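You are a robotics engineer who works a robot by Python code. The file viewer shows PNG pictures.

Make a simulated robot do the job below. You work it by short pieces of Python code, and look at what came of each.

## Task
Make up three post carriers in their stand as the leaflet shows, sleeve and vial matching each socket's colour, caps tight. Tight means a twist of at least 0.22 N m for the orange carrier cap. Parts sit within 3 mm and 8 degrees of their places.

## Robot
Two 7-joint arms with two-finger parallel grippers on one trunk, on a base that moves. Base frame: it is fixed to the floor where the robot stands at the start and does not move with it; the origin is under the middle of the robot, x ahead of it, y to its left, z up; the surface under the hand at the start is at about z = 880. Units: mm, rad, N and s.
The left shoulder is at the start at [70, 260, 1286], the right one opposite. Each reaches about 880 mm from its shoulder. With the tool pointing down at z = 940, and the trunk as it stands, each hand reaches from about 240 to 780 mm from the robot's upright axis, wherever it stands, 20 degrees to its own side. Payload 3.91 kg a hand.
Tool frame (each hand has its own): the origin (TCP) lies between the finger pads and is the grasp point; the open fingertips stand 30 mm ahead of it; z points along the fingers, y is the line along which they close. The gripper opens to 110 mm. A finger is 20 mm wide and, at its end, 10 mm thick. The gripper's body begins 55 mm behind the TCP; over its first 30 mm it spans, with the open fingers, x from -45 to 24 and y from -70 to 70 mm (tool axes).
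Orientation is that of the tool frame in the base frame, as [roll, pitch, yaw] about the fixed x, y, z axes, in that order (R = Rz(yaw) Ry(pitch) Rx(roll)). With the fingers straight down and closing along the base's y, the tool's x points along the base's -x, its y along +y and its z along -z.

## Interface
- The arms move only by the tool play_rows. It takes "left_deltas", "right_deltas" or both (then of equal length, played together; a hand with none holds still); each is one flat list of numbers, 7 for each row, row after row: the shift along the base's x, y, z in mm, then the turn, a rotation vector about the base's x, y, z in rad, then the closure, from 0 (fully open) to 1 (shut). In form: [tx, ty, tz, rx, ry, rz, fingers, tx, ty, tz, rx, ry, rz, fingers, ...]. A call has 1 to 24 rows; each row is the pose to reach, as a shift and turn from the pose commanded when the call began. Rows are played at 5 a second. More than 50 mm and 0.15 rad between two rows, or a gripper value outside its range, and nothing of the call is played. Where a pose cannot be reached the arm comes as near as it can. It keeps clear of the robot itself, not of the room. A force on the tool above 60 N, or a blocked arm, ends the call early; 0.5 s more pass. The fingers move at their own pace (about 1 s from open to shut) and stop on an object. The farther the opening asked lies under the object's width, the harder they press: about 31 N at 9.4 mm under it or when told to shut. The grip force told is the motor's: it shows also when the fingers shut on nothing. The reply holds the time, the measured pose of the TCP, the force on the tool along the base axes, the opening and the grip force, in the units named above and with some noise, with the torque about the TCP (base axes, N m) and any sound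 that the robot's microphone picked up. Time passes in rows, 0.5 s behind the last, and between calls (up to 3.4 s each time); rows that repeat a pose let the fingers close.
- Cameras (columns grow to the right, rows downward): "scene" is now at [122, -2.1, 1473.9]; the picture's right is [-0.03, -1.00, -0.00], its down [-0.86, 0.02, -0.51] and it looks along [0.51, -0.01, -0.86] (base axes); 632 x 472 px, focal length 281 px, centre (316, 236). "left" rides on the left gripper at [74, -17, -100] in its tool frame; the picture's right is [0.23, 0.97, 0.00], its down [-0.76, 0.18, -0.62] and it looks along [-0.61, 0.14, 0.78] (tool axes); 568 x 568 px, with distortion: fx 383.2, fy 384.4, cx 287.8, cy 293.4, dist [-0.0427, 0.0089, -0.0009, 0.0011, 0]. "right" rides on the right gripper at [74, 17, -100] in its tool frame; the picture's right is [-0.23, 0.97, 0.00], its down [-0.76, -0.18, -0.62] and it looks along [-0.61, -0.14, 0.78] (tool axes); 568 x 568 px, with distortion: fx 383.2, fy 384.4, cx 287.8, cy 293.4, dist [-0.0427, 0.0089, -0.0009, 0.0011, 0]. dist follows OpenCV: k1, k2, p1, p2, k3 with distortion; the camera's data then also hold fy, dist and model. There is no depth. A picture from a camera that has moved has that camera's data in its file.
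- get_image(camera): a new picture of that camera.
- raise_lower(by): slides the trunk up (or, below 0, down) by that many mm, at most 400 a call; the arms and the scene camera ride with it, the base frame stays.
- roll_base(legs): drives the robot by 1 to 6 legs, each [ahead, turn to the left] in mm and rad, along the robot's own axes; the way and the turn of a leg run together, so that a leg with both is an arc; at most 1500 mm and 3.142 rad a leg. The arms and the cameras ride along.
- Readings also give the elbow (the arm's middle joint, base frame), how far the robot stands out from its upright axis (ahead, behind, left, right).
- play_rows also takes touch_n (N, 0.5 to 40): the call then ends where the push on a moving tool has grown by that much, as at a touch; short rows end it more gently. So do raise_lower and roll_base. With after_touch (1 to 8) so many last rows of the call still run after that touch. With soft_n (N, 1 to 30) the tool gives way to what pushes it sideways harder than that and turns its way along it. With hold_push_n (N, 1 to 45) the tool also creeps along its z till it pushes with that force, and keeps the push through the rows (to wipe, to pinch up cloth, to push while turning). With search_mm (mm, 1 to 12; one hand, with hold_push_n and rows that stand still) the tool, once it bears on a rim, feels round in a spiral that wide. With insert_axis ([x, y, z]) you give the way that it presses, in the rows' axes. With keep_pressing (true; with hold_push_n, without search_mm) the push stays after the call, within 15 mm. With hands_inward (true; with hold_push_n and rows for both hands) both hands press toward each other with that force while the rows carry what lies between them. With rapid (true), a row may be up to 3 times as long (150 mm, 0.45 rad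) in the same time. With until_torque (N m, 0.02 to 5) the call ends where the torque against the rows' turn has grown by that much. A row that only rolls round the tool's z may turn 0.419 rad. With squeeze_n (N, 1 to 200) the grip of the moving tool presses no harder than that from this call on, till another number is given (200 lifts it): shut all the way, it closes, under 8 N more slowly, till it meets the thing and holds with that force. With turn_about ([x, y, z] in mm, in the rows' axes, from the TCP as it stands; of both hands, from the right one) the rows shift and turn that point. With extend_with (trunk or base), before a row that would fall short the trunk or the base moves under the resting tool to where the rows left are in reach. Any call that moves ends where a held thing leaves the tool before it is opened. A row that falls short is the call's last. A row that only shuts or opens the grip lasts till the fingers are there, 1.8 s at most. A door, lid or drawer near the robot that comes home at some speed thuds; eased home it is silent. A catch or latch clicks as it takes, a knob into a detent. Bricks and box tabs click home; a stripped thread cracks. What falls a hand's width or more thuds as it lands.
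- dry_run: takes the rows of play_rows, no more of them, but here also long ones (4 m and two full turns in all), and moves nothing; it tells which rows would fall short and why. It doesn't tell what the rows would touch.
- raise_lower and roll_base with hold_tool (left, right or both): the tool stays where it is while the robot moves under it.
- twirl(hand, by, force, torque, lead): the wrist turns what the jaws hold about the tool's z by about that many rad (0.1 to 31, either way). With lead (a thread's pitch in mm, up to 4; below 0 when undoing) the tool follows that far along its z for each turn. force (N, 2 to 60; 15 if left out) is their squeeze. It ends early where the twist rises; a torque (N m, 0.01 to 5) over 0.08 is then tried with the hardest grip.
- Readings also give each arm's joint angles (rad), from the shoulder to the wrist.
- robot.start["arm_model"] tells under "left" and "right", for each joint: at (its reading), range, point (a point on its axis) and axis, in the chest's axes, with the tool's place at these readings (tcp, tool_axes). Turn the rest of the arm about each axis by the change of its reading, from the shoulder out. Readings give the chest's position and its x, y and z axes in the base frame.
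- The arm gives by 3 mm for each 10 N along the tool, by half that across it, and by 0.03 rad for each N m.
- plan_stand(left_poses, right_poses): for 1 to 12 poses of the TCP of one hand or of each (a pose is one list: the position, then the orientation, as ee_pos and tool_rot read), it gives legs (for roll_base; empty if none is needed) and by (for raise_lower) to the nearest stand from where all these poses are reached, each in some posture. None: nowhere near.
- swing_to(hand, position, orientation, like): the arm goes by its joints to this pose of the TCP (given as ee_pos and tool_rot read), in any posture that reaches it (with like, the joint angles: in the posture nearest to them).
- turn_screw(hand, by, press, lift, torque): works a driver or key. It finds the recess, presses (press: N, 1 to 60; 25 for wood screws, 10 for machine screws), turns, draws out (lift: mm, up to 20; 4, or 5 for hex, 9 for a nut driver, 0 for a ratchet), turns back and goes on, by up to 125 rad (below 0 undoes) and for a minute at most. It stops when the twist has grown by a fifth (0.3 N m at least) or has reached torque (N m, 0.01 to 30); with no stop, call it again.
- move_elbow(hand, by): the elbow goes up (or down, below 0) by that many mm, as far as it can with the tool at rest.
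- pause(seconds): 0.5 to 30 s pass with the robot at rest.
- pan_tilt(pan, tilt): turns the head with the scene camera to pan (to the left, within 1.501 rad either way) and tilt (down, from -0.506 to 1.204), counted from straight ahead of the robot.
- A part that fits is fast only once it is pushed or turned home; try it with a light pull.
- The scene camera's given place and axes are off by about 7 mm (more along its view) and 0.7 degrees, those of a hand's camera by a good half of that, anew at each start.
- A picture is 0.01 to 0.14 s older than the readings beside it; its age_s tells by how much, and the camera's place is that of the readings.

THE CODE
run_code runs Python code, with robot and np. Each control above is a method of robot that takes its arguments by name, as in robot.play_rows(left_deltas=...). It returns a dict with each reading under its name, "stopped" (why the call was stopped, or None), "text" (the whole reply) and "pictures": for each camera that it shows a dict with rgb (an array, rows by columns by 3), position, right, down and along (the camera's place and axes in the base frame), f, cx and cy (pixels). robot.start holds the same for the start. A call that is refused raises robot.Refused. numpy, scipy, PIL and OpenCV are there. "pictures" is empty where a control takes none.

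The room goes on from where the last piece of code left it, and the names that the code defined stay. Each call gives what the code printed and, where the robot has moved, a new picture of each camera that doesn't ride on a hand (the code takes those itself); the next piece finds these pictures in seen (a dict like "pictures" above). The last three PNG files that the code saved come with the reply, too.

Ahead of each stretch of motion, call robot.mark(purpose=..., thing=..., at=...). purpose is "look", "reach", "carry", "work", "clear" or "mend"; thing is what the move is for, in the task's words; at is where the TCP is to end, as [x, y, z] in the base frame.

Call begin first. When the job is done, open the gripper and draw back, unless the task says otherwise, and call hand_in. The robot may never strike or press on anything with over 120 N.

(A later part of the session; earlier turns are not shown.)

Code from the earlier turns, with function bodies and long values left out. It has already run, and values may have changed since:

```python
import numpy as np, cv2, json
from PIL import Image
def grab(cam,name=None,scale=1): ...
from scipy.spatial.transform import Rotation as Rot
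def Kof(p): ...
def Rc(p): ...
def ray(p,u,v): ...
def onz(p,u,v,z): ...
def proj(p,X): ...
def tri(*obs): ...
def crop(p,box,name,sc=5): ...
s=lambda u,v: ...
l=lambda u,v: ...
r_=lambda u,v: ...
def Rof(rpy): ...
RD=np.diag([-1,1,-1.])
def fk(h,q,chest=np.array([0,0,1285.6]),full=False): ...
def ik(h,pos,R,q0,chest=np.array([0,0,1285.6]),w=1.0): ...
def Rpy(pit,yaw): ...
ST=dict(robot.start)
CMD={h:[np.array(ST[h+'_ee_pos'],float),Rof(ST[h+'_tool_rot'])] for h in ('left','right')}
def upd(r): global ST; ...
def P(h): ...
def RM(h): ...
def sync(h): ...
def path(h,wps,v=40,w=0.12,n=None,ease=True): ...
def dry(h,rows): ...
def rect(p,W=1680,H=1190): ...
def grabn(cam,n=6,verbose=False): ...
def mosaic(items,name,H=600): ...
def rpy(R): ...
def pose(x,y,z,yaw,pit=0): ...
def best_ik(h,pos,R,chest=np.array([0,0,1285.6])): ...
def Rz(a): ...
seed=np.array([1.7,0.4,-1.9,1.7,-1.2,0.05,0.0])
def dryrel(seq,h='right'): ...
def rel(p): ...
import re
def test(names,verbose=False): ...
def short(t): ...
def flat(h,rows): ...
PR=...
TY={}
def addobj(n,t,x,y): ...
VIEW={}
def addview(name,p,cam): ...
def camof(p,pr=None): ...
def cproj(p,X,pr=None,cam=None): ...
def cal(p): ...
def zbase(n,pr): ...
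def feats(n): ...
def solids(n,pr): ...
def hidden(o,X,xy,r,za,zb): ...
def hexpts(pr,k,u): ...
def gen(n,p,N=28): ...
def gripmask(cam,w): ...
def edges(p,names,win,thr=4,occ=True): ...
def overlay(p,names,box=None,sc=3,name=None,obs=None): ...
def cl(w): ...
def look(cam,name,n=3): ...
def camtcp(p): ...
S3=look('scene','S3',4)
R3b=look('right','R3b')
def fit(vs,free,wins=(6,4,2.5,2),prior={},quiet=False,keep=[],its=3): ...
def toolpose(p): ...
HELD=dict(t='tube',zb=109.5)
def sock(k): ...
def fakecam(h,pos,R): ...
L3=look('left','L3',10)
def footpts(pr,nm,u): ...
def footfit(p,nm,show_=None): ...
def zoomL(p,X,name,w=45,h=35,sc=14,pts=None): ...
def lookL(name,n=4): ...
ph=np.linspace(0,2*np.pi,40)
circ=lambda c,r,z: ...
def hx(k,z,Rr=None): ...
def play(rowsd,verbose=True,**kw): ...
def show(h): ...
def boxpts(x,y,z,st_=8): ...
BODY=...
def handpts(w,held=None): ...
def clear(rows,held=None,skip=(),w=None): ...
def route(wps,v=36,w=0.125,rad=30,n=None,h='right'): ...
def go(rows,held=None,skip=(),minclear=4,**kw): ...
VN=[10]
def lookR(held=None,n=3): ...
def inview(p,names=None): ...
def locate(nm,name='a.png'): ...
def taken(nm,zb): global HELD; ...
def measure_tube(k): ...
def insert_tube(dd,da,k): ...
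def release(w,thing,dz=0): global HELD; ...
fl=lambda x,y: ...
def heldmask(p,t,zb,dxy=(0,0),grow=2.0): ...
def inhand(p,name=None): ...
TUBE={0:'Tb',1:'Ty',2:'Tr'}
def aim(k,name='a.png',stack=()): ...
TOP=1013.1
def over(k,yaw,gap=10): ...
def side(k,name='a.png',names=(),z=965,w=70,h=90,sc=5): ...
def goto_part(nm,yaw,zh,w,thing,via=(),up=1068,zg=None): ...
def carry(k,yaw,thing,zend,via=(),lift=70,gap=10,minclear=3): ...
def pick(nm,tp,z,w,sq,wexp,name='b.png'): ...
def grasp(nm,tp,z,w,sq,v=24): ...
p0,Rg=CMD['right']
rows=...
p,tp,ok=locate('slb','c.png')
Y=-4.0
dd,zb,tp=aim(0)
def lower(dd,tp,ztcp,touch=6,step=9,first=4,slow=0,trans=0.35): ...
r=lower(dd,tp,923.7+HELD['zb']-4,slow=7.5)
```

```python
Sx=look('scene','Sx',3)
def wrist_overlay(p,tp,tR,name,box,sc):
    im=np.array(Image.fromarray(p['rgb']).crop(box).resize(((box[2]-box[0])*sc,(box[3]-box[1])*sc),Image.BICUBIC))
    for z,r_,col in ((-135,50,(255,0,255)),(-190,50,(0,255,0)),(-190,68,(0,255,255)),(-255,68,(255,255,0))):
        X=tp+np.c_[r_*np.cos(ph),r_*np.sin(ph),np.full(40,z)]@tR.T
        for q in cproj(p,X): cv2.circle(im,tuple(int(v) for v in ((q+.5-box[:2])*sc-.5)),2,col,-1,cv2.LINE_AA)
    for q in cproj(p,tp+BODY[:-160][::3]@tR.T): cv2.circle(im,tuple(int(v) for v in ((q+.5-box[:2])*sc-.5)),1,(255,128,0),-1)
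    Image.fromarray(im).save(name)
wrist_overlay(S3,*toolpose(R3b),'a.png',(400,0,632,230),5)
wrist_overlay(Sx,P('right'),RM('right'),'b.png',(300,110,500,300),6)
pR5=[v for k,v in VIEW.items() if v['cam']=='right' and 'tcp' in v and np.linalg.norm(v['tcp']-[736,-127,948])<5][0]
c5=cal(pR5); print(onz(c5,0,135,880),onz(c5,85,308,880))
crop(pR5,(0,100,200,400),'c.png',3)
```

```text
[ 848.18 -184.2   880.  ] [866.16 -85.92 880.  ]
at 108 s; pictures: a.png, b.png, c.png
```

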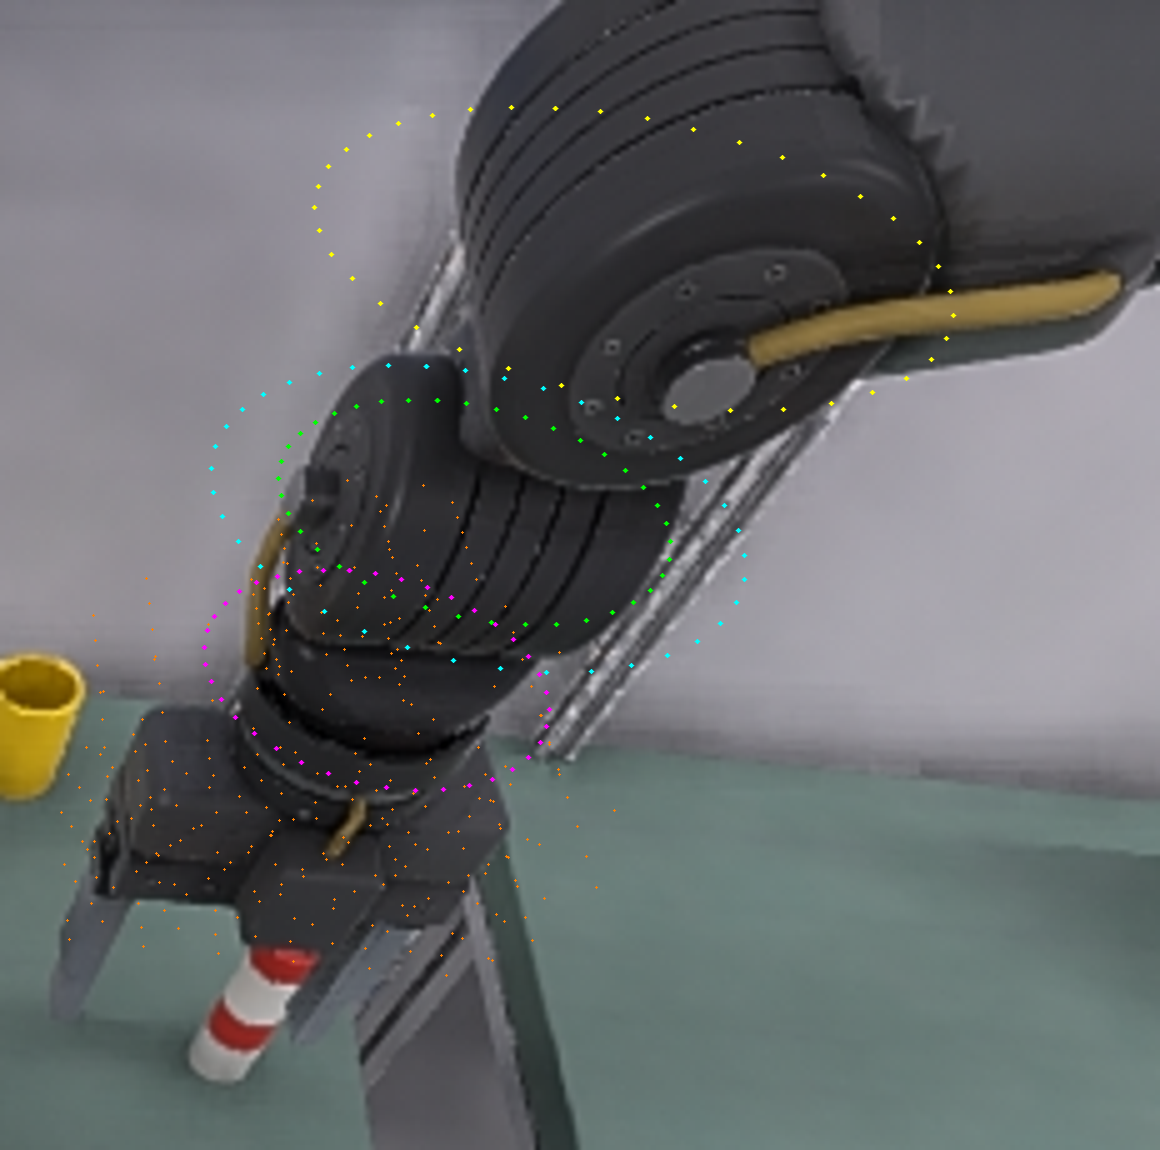

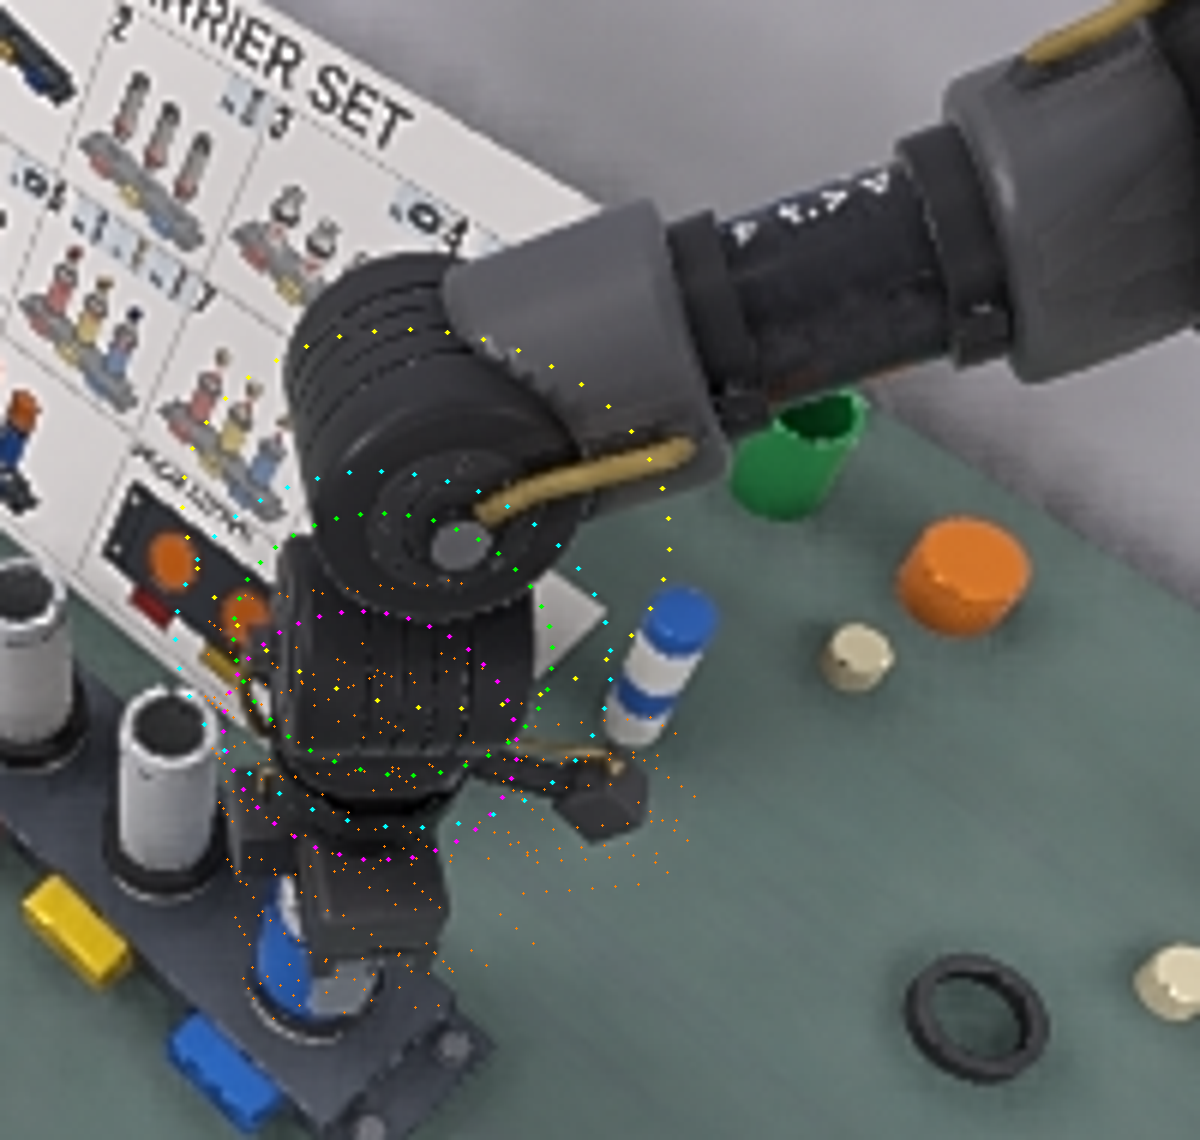

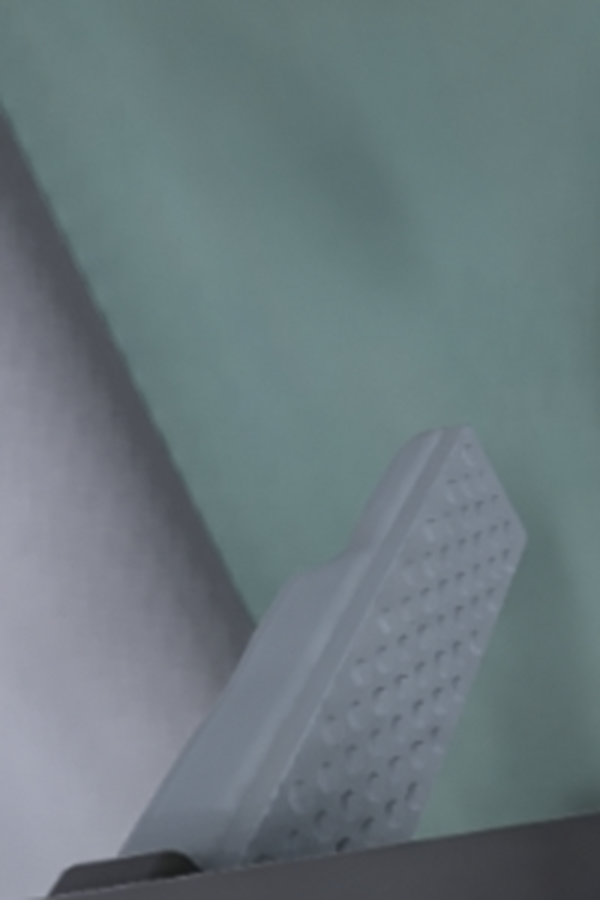

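```python
BODY=np.vstack([boxpts((-27,27),(-72,72),(-130,-55)),boxpts((-45,-24),(-32,32),(-125,-55)),boxpts((55,100),(-5,40),(-130,-84))]+[np.c_[r_*np.cos(ph),r_*np.sin(ph),np.full(40,z)] for z,r_ in ((-150,58),(-190,62),(-230,66),(-270,75))])
def Gm(): return Rpy(HELD.get('pit',0),0).T@RD     # level frame -> tool frame
def handpts(w,held=None):
    out=[BODY]
    for sg in (-1,1):
        out+=[boxpts((-10,10),(w/2,w/2+10),(8,30),5)*[1,sg,1],boxpts((-11,11),(w/2,w/2+18),(-55,8),6)*[1,sg,1]]
    if held:
        TY['_']=held['t']; so=solids('_',PR); TY.pop('_')
        for r,za,zb in so: out+=[np.c_[r*np.cos(ph),r*np.sin(ph),np.full(40,held['zb']-z)]@Gm().T for z in np.linspace(za,zb,5)]
    return np.vstack(out)
def heldmask(p,t,zb,dxy=(0,0),grow=2.0):
    q=fakecam('right',np.zeros(3),Gm().T); TY['_']=t; so=solids('_',PR); TY.pop('_'); m=np.zeros((568,568),np.uint8)
    C=lambda r,z:np.c_[dxy[0]+r*np.cos(ph),dxy[1]+r*np.sin(ph),np.full(40,zb-z)]
    def poly(B):
        mm=np.zeros((568,568),np.uint8); cv2.fillConvexPoly(mm,cv2.convexHull(cproj(q,B).round().astype(np.int32)),1); return mm
    for r,za,zb_ in so: m|=poly(np.vstack([C(r+grow,za-.5),C(r+grow,zb_+.5)]))
    if t=='ring': m&=1-(poly(C(PR[t][1]-grow,0))&poly(C(PR[t][1]-grow,PR[t][2])))
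    p['mask']=p['mask0']|m if 'mask0' in p else p['mask']|m
def inhand(p,name=None):
    q=fakecam('right',np.zeros(3),Rpy(HELD.get('pit',0),0)); q.update(rgb=p['rgb'],f32=p['f32'],R0=Rc(q),name='hand',mask=p['mask0'],objs=[]); PR['v_hand']=np.zeros(6)
    dxy=HELD.get('dxy',np.zeros(2)); TY['H']=HELD['t']; PR['H']=RD@np.r_[dxy,HELD['zb']]
    ob=fit([(q,['H'])],['H'],wins=HELD.pop('wins',(5,3,2)),prior={'H':np.array([3,1.,1.5])},quiet=True)
    res=np.concatenate([((cproj(q,o[2](PR)[o[3]])-o[4])*o[5]).sum(1) for o in ob]); h=RD@PR['H']
    print('in hand',h,'pts',len(res),'med',np.median(abs(res)).round(2)); HELD['dxy']=h[:2]; HELD['zb']=h[2]
    if name: overlay(q,['H'],(130,60,440,370),3,name,ob)
    TY.pop('H'); return Gm()@h
def over(k,yaw,gap=10):
    R=Rpy(0,yaw); return np.r_[PR[TUBE[k]][:2],TOP+gap]-R@np.r_[HELD.get('dxy',np.zeros(2)),HELD['zb']]
def carry(k,yaw,thing,zend,via=(),lift=70,gap=10,minclear=3,liftxy=(0,0)):
    p0,Rg=CMD['right']; tg=over(k,yaw,gap); robot.mark(purpose='carry',thing=thing,at=[*tg[:2].round().tolist(),zend]); pit=HELD.get('pit',0)
    prev=np.array(via[-1][0]) if via else p0; back=(prev-tg)[:2]; back/=np.linalg.norm(back)
    wps=[(p0+[*liftxy,lift],Rg,1)]+[(v_,Rpy(pit,y_),1) for v_,y_ in via]+[(tg+np.r_[back*25,18],Rpy(pit,yaw),1),(tg,Rpy(pit,yaw),1)]
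    rows=route(wps,v=42,rad=35); rows=rows[:-1]+[((rows[-2][0]*.25+rows[-1][0]*.75),rows[-1][1],rows[-1][2]),rows[-1]]
    return go(rows,HELD,minclear=minclear)
def pick(nm,tp,z,w,sq,wexp,name='b.png',pit=0):
    r=grasp(nm,tp,z,w,sq); assert abs(r['right_width']-wexp)<3.5
    taken(nm,z-PR['z0'][0]); HELD['wins']=(10,6,3,2); HELD['pit']=pit; return inhand(lookR(),name)
release(68,'blue sleeve')
Y=-5.8; Rs=Rpy(-0.2,Y)
p0,Rg=CMD['right']; robot.mark(purpose='reach',thing='yellow sleeve',at=[757,-274,938])
rows=route([(np.r_[p0[:2],1068],Rg,cl(68)),((570,-80,1075),Rpy(-0.12,-5.0),cl(70)),(np.r_[PR['sly']+[-25,8],1035],Rpy(-0.2,-5.75),cl(70)),(np.r_[PR['sly']+[-4,0],995],Rs,cl(70)),(np.r_[PR['sly']+[-2,0],984],Rs,cl(70))],v=40,rad=24)
print(clear(rows+[(np.r_[PR['sly'],938],Rs,cl(68))]))
r=go(rows)
p,tp,ok=locate('sly','c.png')
```

```text
{'sly': (7.7, 19), 'Sb': (7.8, 0), 'Tb': (12.6, 1), 'vy': (13.9, 19), 'wall': (18.6, 19)}
19 rows; clear {'Sb': (7.8, 0), 'Tb': (12.6, 1), 'sly': (14.9, 18), 'wall': (20.6, 18), 'vy': (22.8, 17)} | every row is in reach
right pos [ 755.7 -277.1  980. ] cmd [ 755.46 -274.87  984.  ] yaw 0.484 z [0.175, 0.09] F [-0.4, -0.2, -1.3] T [-0.01, 0.0, -0.03] w 70.1 gf 0.1 q [1.34, 1.28, -2.05, 1.24, -0.69, 0.11, 1.79]
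sly [ 758.7  -275.93] moved [ 1.24 -1.07] edge pts 80 med 0.18 | tool [ 757.23 -279.09  979.3 ] cmd-tool [-1.77  4.22  4.7 ] tilt [173.3  88.9]
at 114 s; pictures: scene, c.png
```

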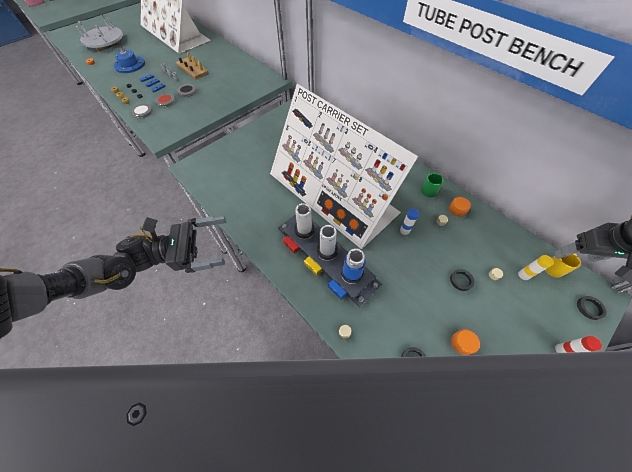

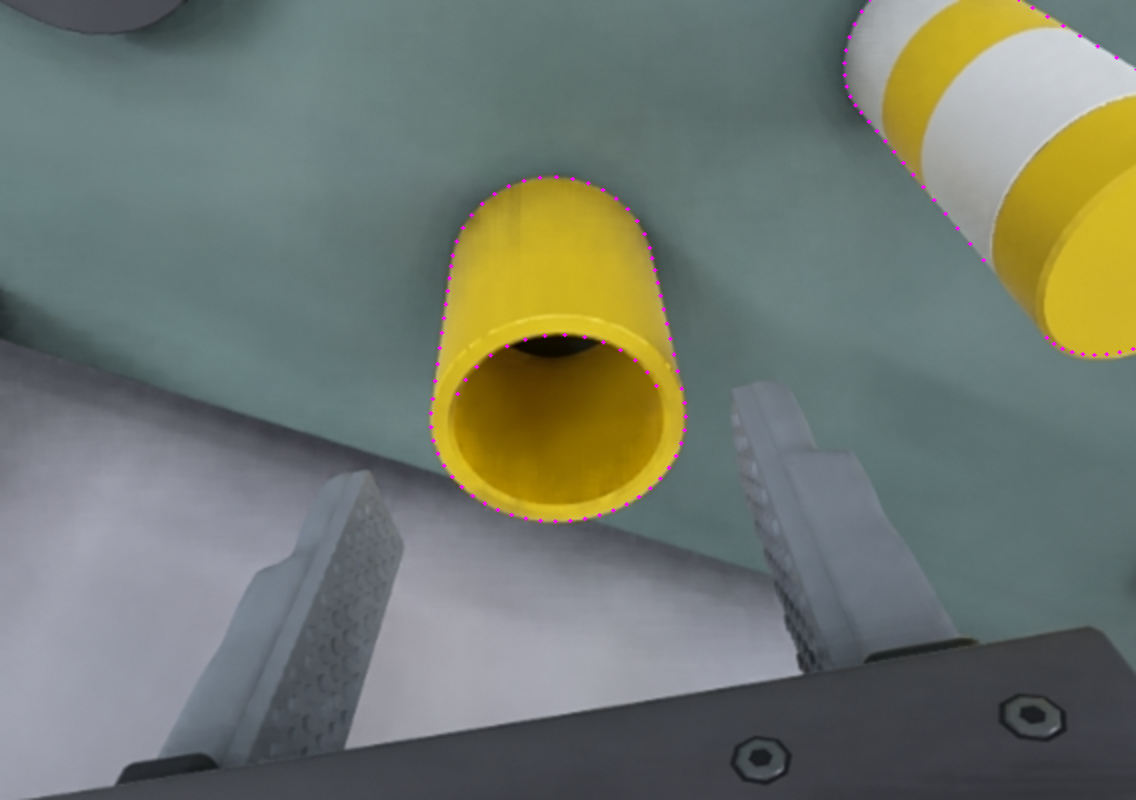

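```python
assert ok
CMD['right'][0]=CMD['right'][0]-[-0.5,1.5,3.0]
true_=PR['sly'].copy(); PR['sly']=true_-3*np.array([.885,.465])
r=grasp('sly',tp,939,68,18); PR['sly']=true_; assert abs(r['right_width']-51.5)<3
taken('sly',939-PR['z0'][0]); HELD.update(wins=(10,6,3,2),pit=-0.2,dxy=np.array([-3.,0])); inhand(lookR(),'b.png')
carry(1,-4.4,'yellow sleeve onto the yellow carrier',983,via=[((640,-130,1080),-5.4),((470,150,1105),-4.6)],lift=85,liftxy=(-6,0))
dd,zb,tp=aim(1)
```

```text
clear {'sly': (7.4, 3), 'vy': (15.9, 3), 'wall': (19.9, 0)}
right pos [ 755.5 -276.6  940.8] cmd [ 755.73 -276.65  939.85] yaw 0.486 z [0.175, 0.09] F [0.5, -0.4, 0.5] T [-0.01, -0.01, 0.0] w 51.0 gf 17.4 q [1.28, 1.22, -2.13, 1.16, -0.56, 0.15, 1.84]
in hand [-2.35  0.54 60.37] pts 56 med 0.16
20 rows; clear {'vy': (5.7, 3), 'Ty': (10.2, 19), 'table': (10.8, 0), 'wall': (20.8, 0)} | every row is in reach
right pos [ 418.3  264.2 1083.3] cmd [ 417.5   265.79 1083.47] yaw 1.884 z [-0.06, 0.188] F [-0.1, -0.3, -0.8] T [0.01, -0.01, 0.01] w 50.9 gf 17.8 q [1.59, 0.22, -1.9, 1.76, -1.05, -0.1, 1.86]
in hand [-2.11  0.58 60.23] pts 57 med 0.21
tube [416.58 267.94 890.3 ] pts 36 | part [ 416.05  265.65 1023.05] | shift [0.52 2.29] cmd-tool [0.17 1.83 0.19] tilt [-62.4 186.7]
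at 120 s; pictures: scene, b.png, a.png
```

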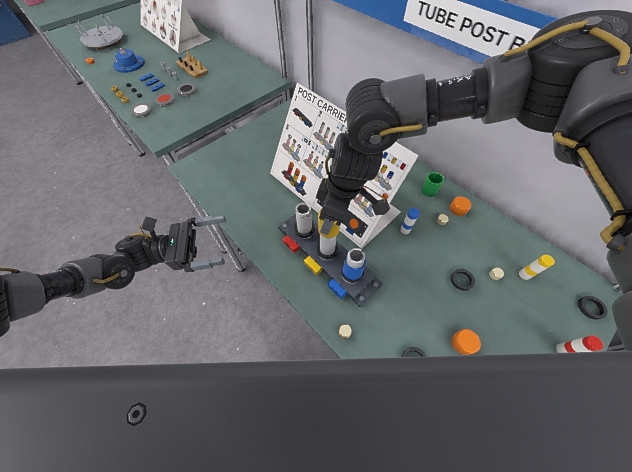

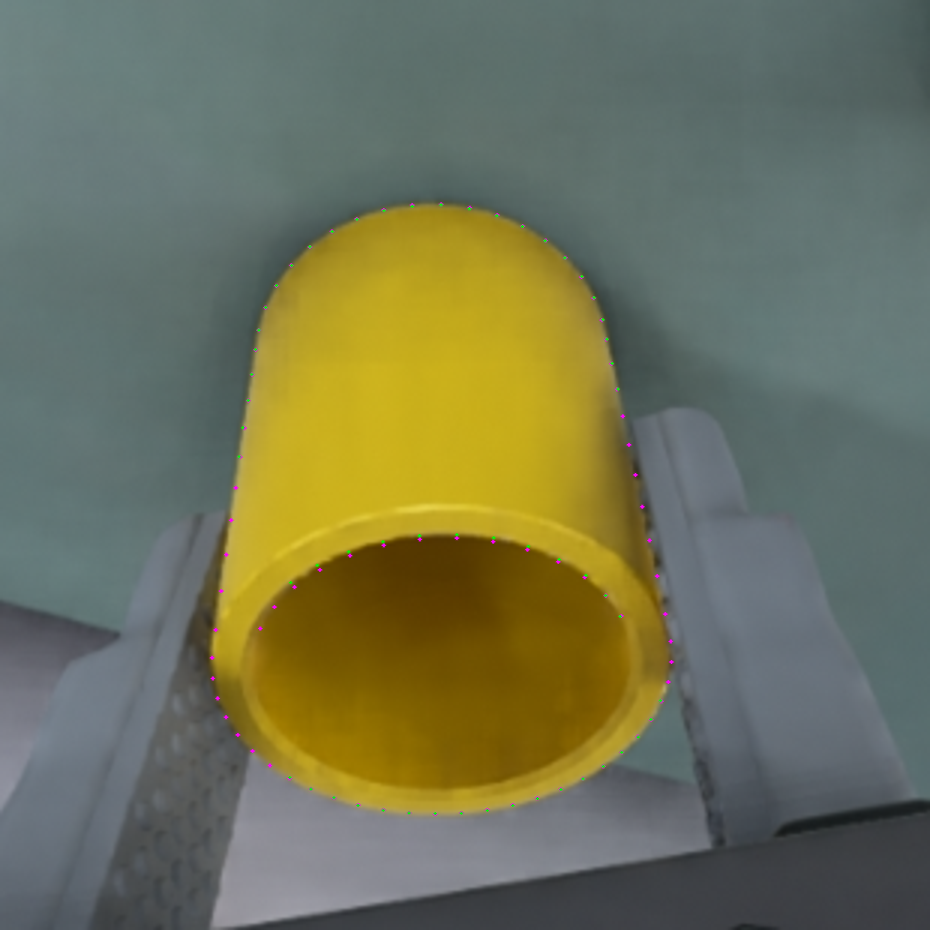

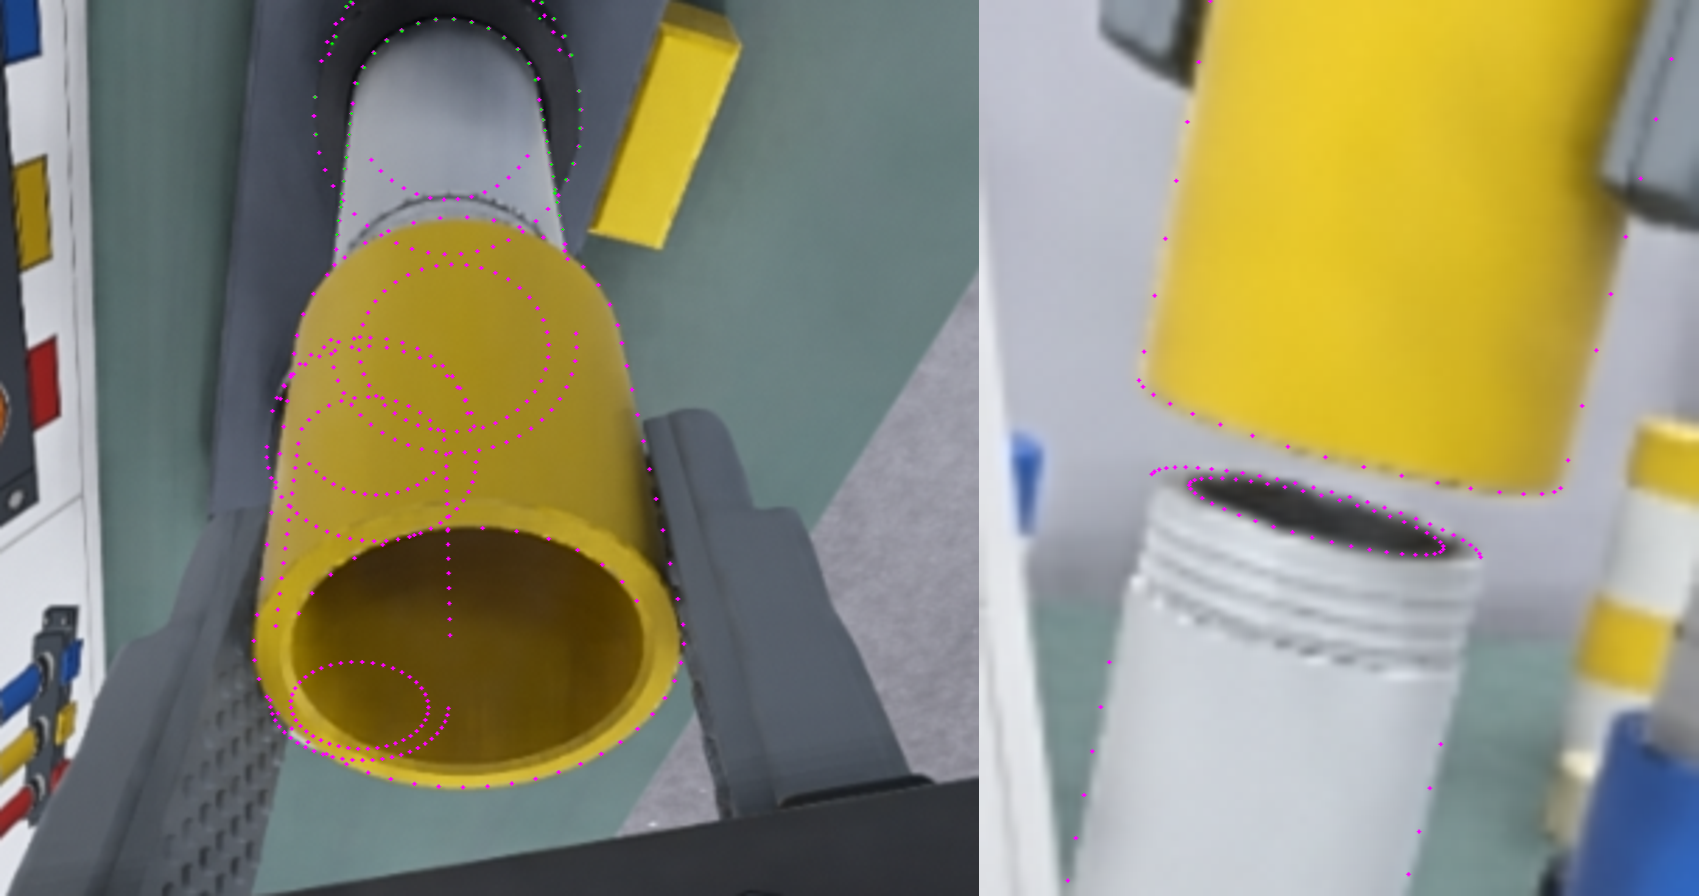

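```python
r=lower(dd,tp,923.7+HELD['zb']-3,slow=7.5,trans=0.15)
addobj('Sy','sleeve',0,0); PR['Sy']=np.r_[PR['Ty'][:2],923.7]
q=side(1,names=['Sy'])
for b,th_,dz_ in (((65,168),1.2,135),((85,200),1.1,135),((85,200),1.1,80),((100,220),1.05,135),((75,190),1.2,100),((110,260),1.0,135),((110,260),1.15,135)):
    out=[]
    for z in (940,1000,1150):
        pr=Rz(-th_)@(np.array([838,421,z])-[b[0],b[1],dz_]); q_,ep,er=ik('right',pr,Rz(-th_)@Rpy(0,-4.6),seed+[0,0,0,0,0,0,1.5],w=0.3)
        pts=fk('right',q_,full=True)[2]; ab=lambda X:(Rz(th_)@X+[b[0],b[1],dz_]).round()
        out.append((round(ep),q_.round(2).tolist(),ab(pts[3]).tolist(),ab(pts[4]).tolist()))
    print(b,th_,dz_,'edge dist',round((196+.186*b[1]-b[0])*.983)); print('  ',out[0]); print('  ',out[2])
```

```text
>> stopped in row 15 (right hand): the force on the tool changed by as much as was asked; the commanded pose now lies on the row's line, as far along as the tool got
right pos [418.3 268.  987.6] cmd [417.85 266.25 987.55] yaw 1.884 z [-0.061, 0.186] F [-0.8, -0.8, 0.9] T [-0.06, -0.01, -0.01] w 50.9 gf 18.5 q [1.41, 0.18, -1.99, 1.58, -0.92, -0.19, 1.7]
(65, 168) 1.2 135 edge dist 159
   (0, [1.3, 0.82, -2.22, 0.71, -0.81, 0.46, 1.23], [670.0, 288.0, 1329.0], [804.0, 429.0, 1199.0])
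   (0, [1.82, 1.02, -2.14, 1.05, -1.32, 0.29, 1.12], [699.0, 231.0, 1460.0], [817.0, 428.0, 1414.0])
(85, 200) 1.1 135 edge dist 146
   (0, [1.33, 0.79, -2.16, 0.84, -0.86, 0.33, 1.22], [695.0, 275.0, 1336.0], [813.0, 427.0, 1203.0])
   (0, [1.81, 0.96, -2.09, 1.17, -1.32, 0.25, 1.19], [718.0, 220.0, 1462.0], [820.0, 426.0, 1415.0])
(85, 200) 1.1 80 edge dist 146
   (0, [1.46, 0.87, -2.13, 0.99, -0.98, 0.27, 1.22], [709.0, 254.0, 1321.0], [818.0, 426.0, 1205.0])
   (0, [1.92, 0.95, -2.09, 1.16, -1.44, 0.27, 1.16], [714.0, 218.0, 1435.0], [818.0, 427.0, 1415.0])
(100, 220) 1.05 135 edge dist 135
   (0, [1.34, 0.78, -2.12, 0.94, -0.88, 0.26, 1.23], [713.0, 266.0, 1340.0], [819.0, 425.0, 1205.0])
   (0, [1.81, 0.95, -2.06, 1.26, -1.33, 0.22, 1.25], [732.0, 213.0, 1463.0], [822.0, 425.0, 1416.0])
(75, 190) 1.2 100 edge dist 154
   (0, [1.4, 0.98, -2.13, 0.97, -0.92, 0.29, 1.21], [704.0, 265.0, 1331.0], [817.0, 426.0, 1204.0])
   (0, [1.91, 1.1, -2.08, 1.17, -1.45, 0.22, 1.13], [714.0, 220.0, 1437.0], [822.0, 426.0, 1416.0])
(110, 260) 1.0 135 edge dist 132
   (0, [1.35, 0.82, -2.11, 1.07, -0.88, 0.18, 1.24], [729.0, 262.0, 1346.0], [824.0, 424.0, 1206.0])
   (0, [1.81, 0.98, -2.04, 1.38, -1.34, 0.18, 1.27], [743.0, 209.0, 1463.0], [824.0, 424.0, 1416.0])
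(110, 260) 1.15 135 edge dist 132
   (0, [1.34, 1.08, -2.11, 1.23, -0.83, 0.12, 1.27], [748.0, 264.0, 1359.0], [829.0, 423.0, 1207.0])
   (0, [1.85, 1.26, -1.99, 1.5, -1.43, 0.09, 1.27], [754.0, 203.0, 1448.0], [831.0, 422.0, 1417.0])
at 125 s; pictures: scene, a.png
```

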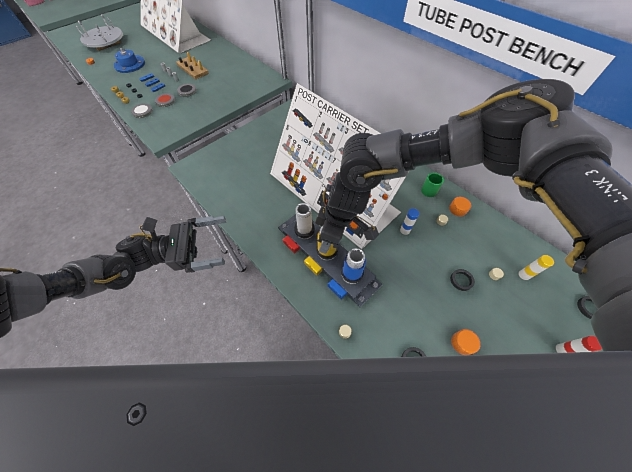

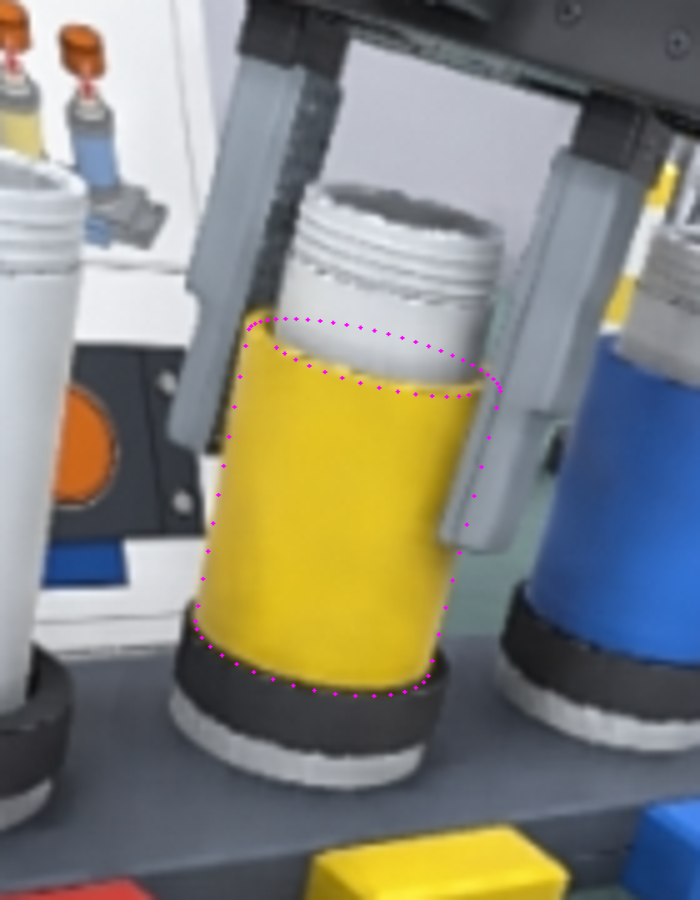

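```python
release(68,'yellow sleeve')
CMD['right'][0]=CMD['right'][0]-[0,0,3]
p0,Rg=CMD['right']; robot.mark(purpose='reach',thing='red sleeve behind the leaflet',at=[838,421,938])
rows=route([(np.r_[p0[:2],1055],Rg,cl(68)),((470,215,1150),Rpy(0,-4.7),cl(70))],v=40,rad=24)
r=go(rows)
q=side(1,'a.png',names=['Sy','Sb'],w=110)
def roll(legs):
    c0=np.array(ST['chest position']); a0=np.array(ST['chest axes']); pre={h:(P(h),RM(h)) for h in CMD}
    r=upd(robot.roll_base(legs=legs)); print([l_ for l_ in r['text'].split('\n') if not re.match(r'(left_|right_)',l_)])
    for h in CMD:
        dR=RM(h)@pre[h][1].T; ang=np.arctan2(dR[1,0],dR[0,0]); CMD[h]=[P(h),Rz(ang)@CMD[h][1]]
    show('right'); return r
r=roll([[0,0.545],[200,0]])
```

```text
7 rows; clear {'Sy': (7.5, 0), 'Ty': (12.1, 1)} | every row is in reach
right pos [ 471.3  216.5 1150.8] cmd [ 470.  215. 1150.] yaw 1.584 z [-0.006, 0.003] F [0.5, -1.2, -0.6] T [-0.01, 0.0, -0.03] w 69.4 gf 0.0 q [1.78, 0.27, -1.92, 1.77, -1.24, 0.14, 2.14]
['clock: 131.6', 'trunk travel left (down, up): [-933.0, 7.0]', 'robot x, y, heading: [71.5, 187.0, 1.204]', 'stands out: [564.0, 284.0, 584.0, 397.0]', 'chest position: [70.3, 188.6, 1422.5]', 'chest axes: [[0.3564, 0.9343, 0.0003], [-0.9343, 0.3564, -0.0001], [-0.0002, -0.0003, 1.0]]', 'head pan, tilt: [-0.028, 1.031]']
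right pos [ 358.4  619.9 1152.1] cmd [ 358.4  619.9 1152.1] yaw 2.135 z [-0.004, 0.001] F [-0.1, -0.9, -0.1] T [0.0, -0.01, 0.0] w 69.4 gf 0.1 q [1.77, 0.26, -1.92, 1.77, -1.24, 0.14, 2.13]
at 132 s; pictures: scene, a.png
```

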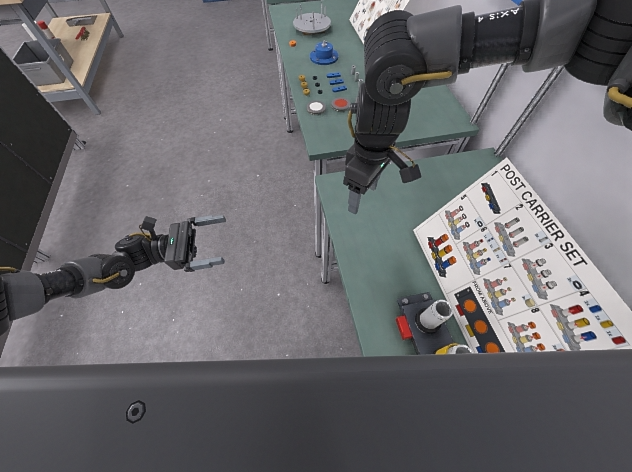

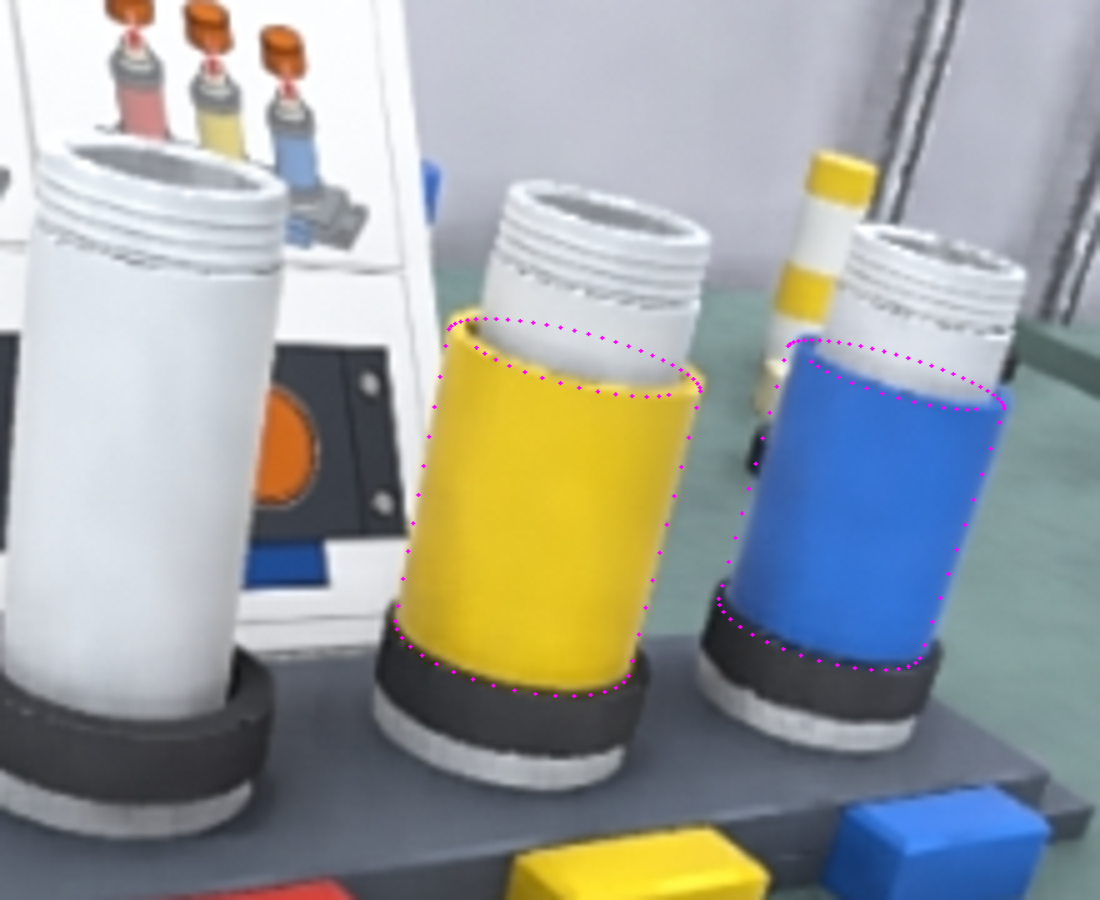

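```python
Y=-4.72
rows=route([((620,505,1215),-4.45,cl(70)),((836,423,1212),Y,cl(70)),(np.r_[PR['slr'],1010],Y,cl(70)),(np.r_[PR['slr'],990],Y,cl(70))],v=42,rad=60)
r=go(rows,minclear=20-6); print(ST['right_elbow'])
p,tp,ok=locate('slr','c.png')
```

```text
19 rows; clear {'slr': (21.5, 18)} | every row is in reach
right pos [837.9 417.  990.4] cmd [838.34 421.41 990.  ] yaw 1.563 z [-0.003, 0.0] F [0.1, 0.3, -0.1] T [0.03, -0.02, 0.0] w 69.4 gf 0.0 q [1.42, 1.0, -2.12, 0.98, -0.95, 0.29, 1.31]
[702.7, 259.0, 1373.2]
slr [839.92 423.41] moved [1.58 2.01] edge pts 80 med 0.1 | tool [837.53 417.38 988.53] cmd-tool [0.81 4.03 1.47] tilt [-3.3 -0.6]
at 136 s; pictures: scene, c.png
```

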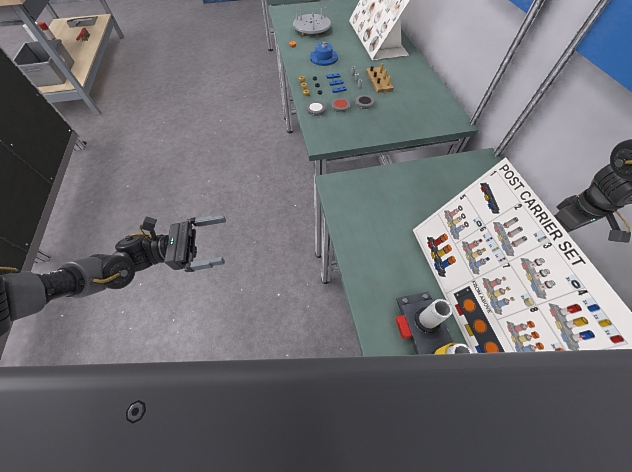

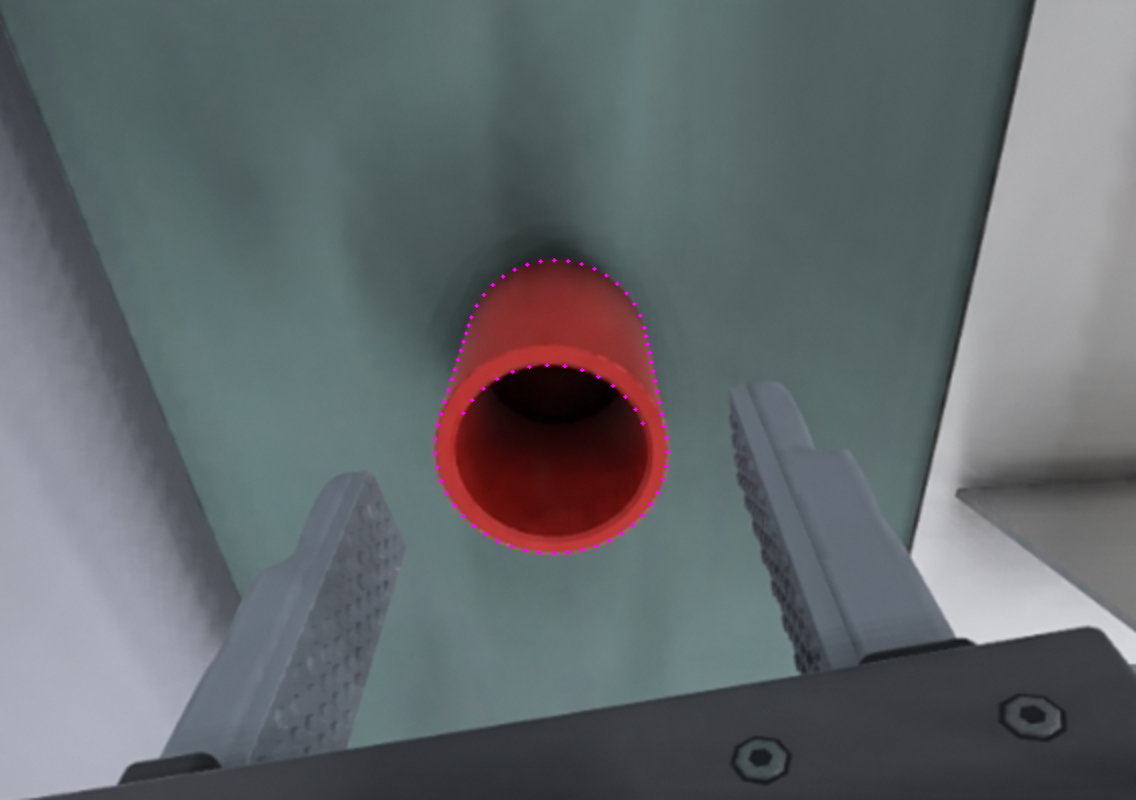

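```python
assert ok
CMD['right'][0]=CMD['right'][0]-[0.3,1.8,0.5]
pick('slr',tp,938,68,18,51.5)
robot.mark(purpose='carry',thing='red sleeve onto the red carrier',at=[433,361,983])
p0,Rg=CMD['right']; bx=np.array([70.8,187.8,0]); tg=bx+Rz(0.547)@np.array([435,340,1105])
rows=route([(np.r_[p0[:2]+[-4,0],1245],Rg,1),((610,540,1240),-4.3,1),(tg,-4.4+0.547,1)],v=44,rad=60)
r=go(rows,HELD,minclear=8)
r=roll([[-200,0],[0,-0.547]])
```

```text
clear {'slr': (8.0, 3)}
right pos [841.8 426.1 937.3] cmd [840.05 423.97 938.49] yaw 1.564 z [-0.004, 0.005] F [-1.0, 0.4, 1.4] T [0.03, 0.01, 0.02] w 51.1 gf 17.4 q [1.26, 0.89, -2.11, 0.77, -0.84, 0.38, 1.29]
in hand [ 0.91  0.36 56.87] pts 52 med 0.19
23 rows; clear {'table': (13.6, 0)} | every row is in reach
right pos [ 263.9  705.5 1104.8] cmd [ 265.49  704.45 1105.  ] yaw 2.430 z [-0.005, -0.003] F [-0.7, 0.5, -0.3] T [-0.01, 0.01, 0.05] w 51.1 gf 17.1 q [1.69, -0.11, -2.04, 1.26, -1.14, 0.26, 1.74]
['clock: 147.0', 'trunk travel left (down, up): [-935.0, 5.0]', 'robot x, y, heading: [1.1, 4.7, 0.666]', 'stands out: [613.0, 284.0, 582.0, 323.0]', 'chest position: [1.3, 3.6, 1425.2]', 'chest axes: [[0.7884, 0.6152, -0.0005], [-0.6152, 0.7884, 0.0003], [0.0006, 0.0001, 1.0]]', 'head pan, tilt: [-0.028, 1.031]']
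right pos [ 433.1  345.  1106. ] cmd [ 433.1  345.  1106. ] yaw 1.887 z [-0.008, 0.0] F [0.8, -0.8, -0.5] T [0.01, 0.03, 0.0] w 51.1 gf 17.7 q [1.69, -0.11, -2.04, 1.26, -1.14, 0.26, 1.74]
at 147 s; pictures: scene, b.png
```

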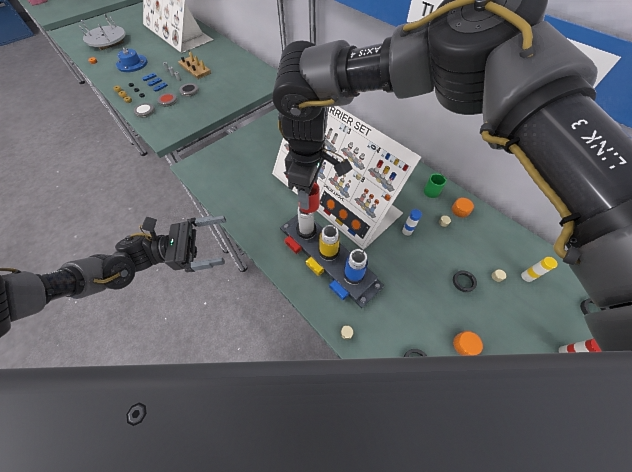

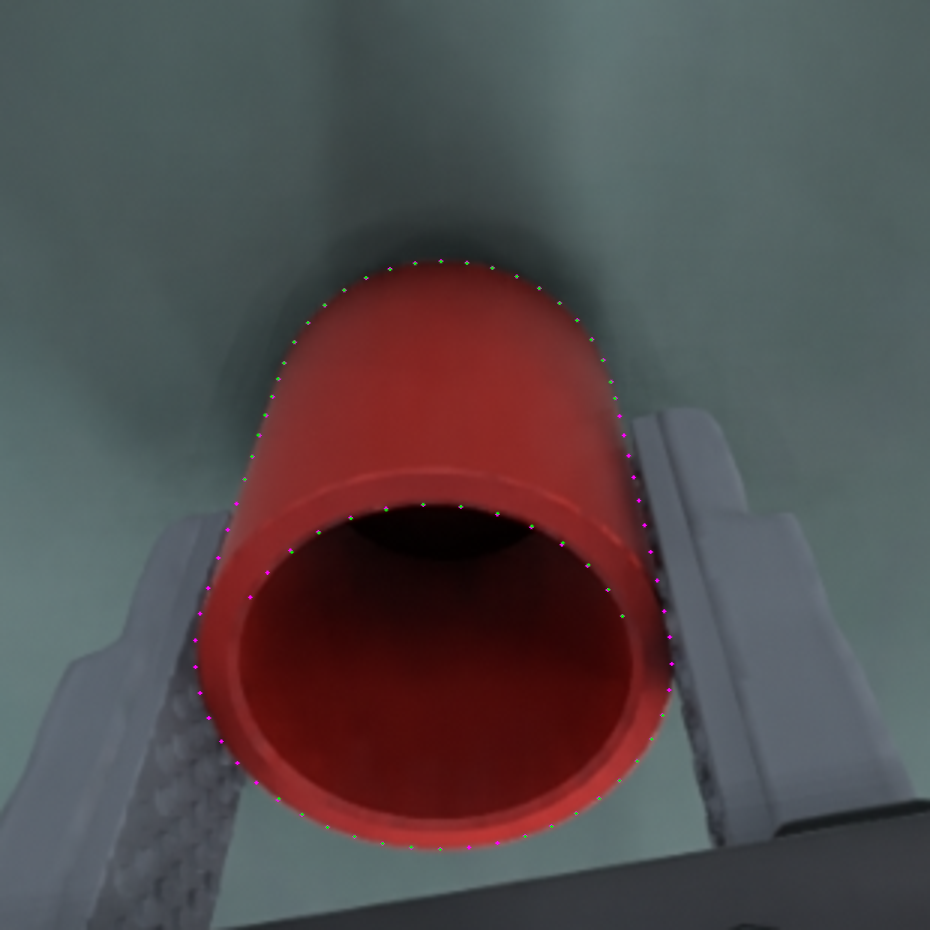

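```python
CMD['right'][1]=Rot.from_rotvec([0,0.004,0]).as_matrix()@CMD['right'][1]
Y=-4.4; tg=over(2,Y)
r=go(route([(tg,Y,1)],v=12),HELD)
def rebase_left():
    global L3
    VN[0]+=1; q=look('left','L%d'%VN[0],8); q['mask'][:100]=1
    names=[n for n in ('Tb','Ty','Tr','Lb','Ly','Lr','Sb','Sy','c1','c2','vr','R1','p1') if n in TY]
    fit([(q,names)],['v_'+q['name']],wins=(6,4,2.5,2),quiet=True)
    stack=[(n,[0,1,2]) for n in names if n[0] in 'LS' and len(PR[n])==3]
    fit([(q,names)],['v_'+q['name']]+stack,wins=(3,2),prior={n:np.array([.6,.6,2]) for n,_ in stack})
    L3=q; PR['v_L3']=PR['v_'+q['name']].copy(); overlay(q,names,None,2.6,'b.png')
rebase_left()
dd,zb,tp=aim(2)
```

```text
5 rows; clear {'Tr': (10.6, 4)} | every row is in reach
right pos [ 433.3  363.1 1079. ] cmd [ 433.5   362.1  1079.97] yaw 1.887 z [-0.008, 0.0] F [0.4, -0.3, -0.1] T [0.01, 0.02, 0.0] w 51.1 gf 17.0 q [1.63, -0.17, -2.08, 1.12, -1.12, 0.28, 1.68]
v_L53 [-0.62  0.45 -0.42 -1.9  -1.63  1.31] +- [0.27 0.31 0.34 0.65 0.5  0.67]
Lb [398.98 174.55 911.78] +- [0.41 0.54 0.31]
Ly [416.33 267.85 911.43] +- [0.44 0.49 0.35]
Lr [433.15 360.66 912.09] +- [0.47 0.4  0.33]
Sb [398.98 174.4  925.65] +- [0.35 0.51 0.23]
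Sy [417.04 268.44 925.37] +- [0.38 0.45 0.25]
n 802 median 0.29 inl 0.88
in hand [ 0.96  0.39 56.79] pts 52 med 0.24
tube [433.96 360.6  890.3 ] pts 28 | part [ 432.75  361.57 1022.5 ] | shift [ 1.21 -0.96] cmd-tool [ 0.33 -0.46  0.69] tilt [-6.1  0.7]
at 148 s; pictures: scene, b.png, a.png
```

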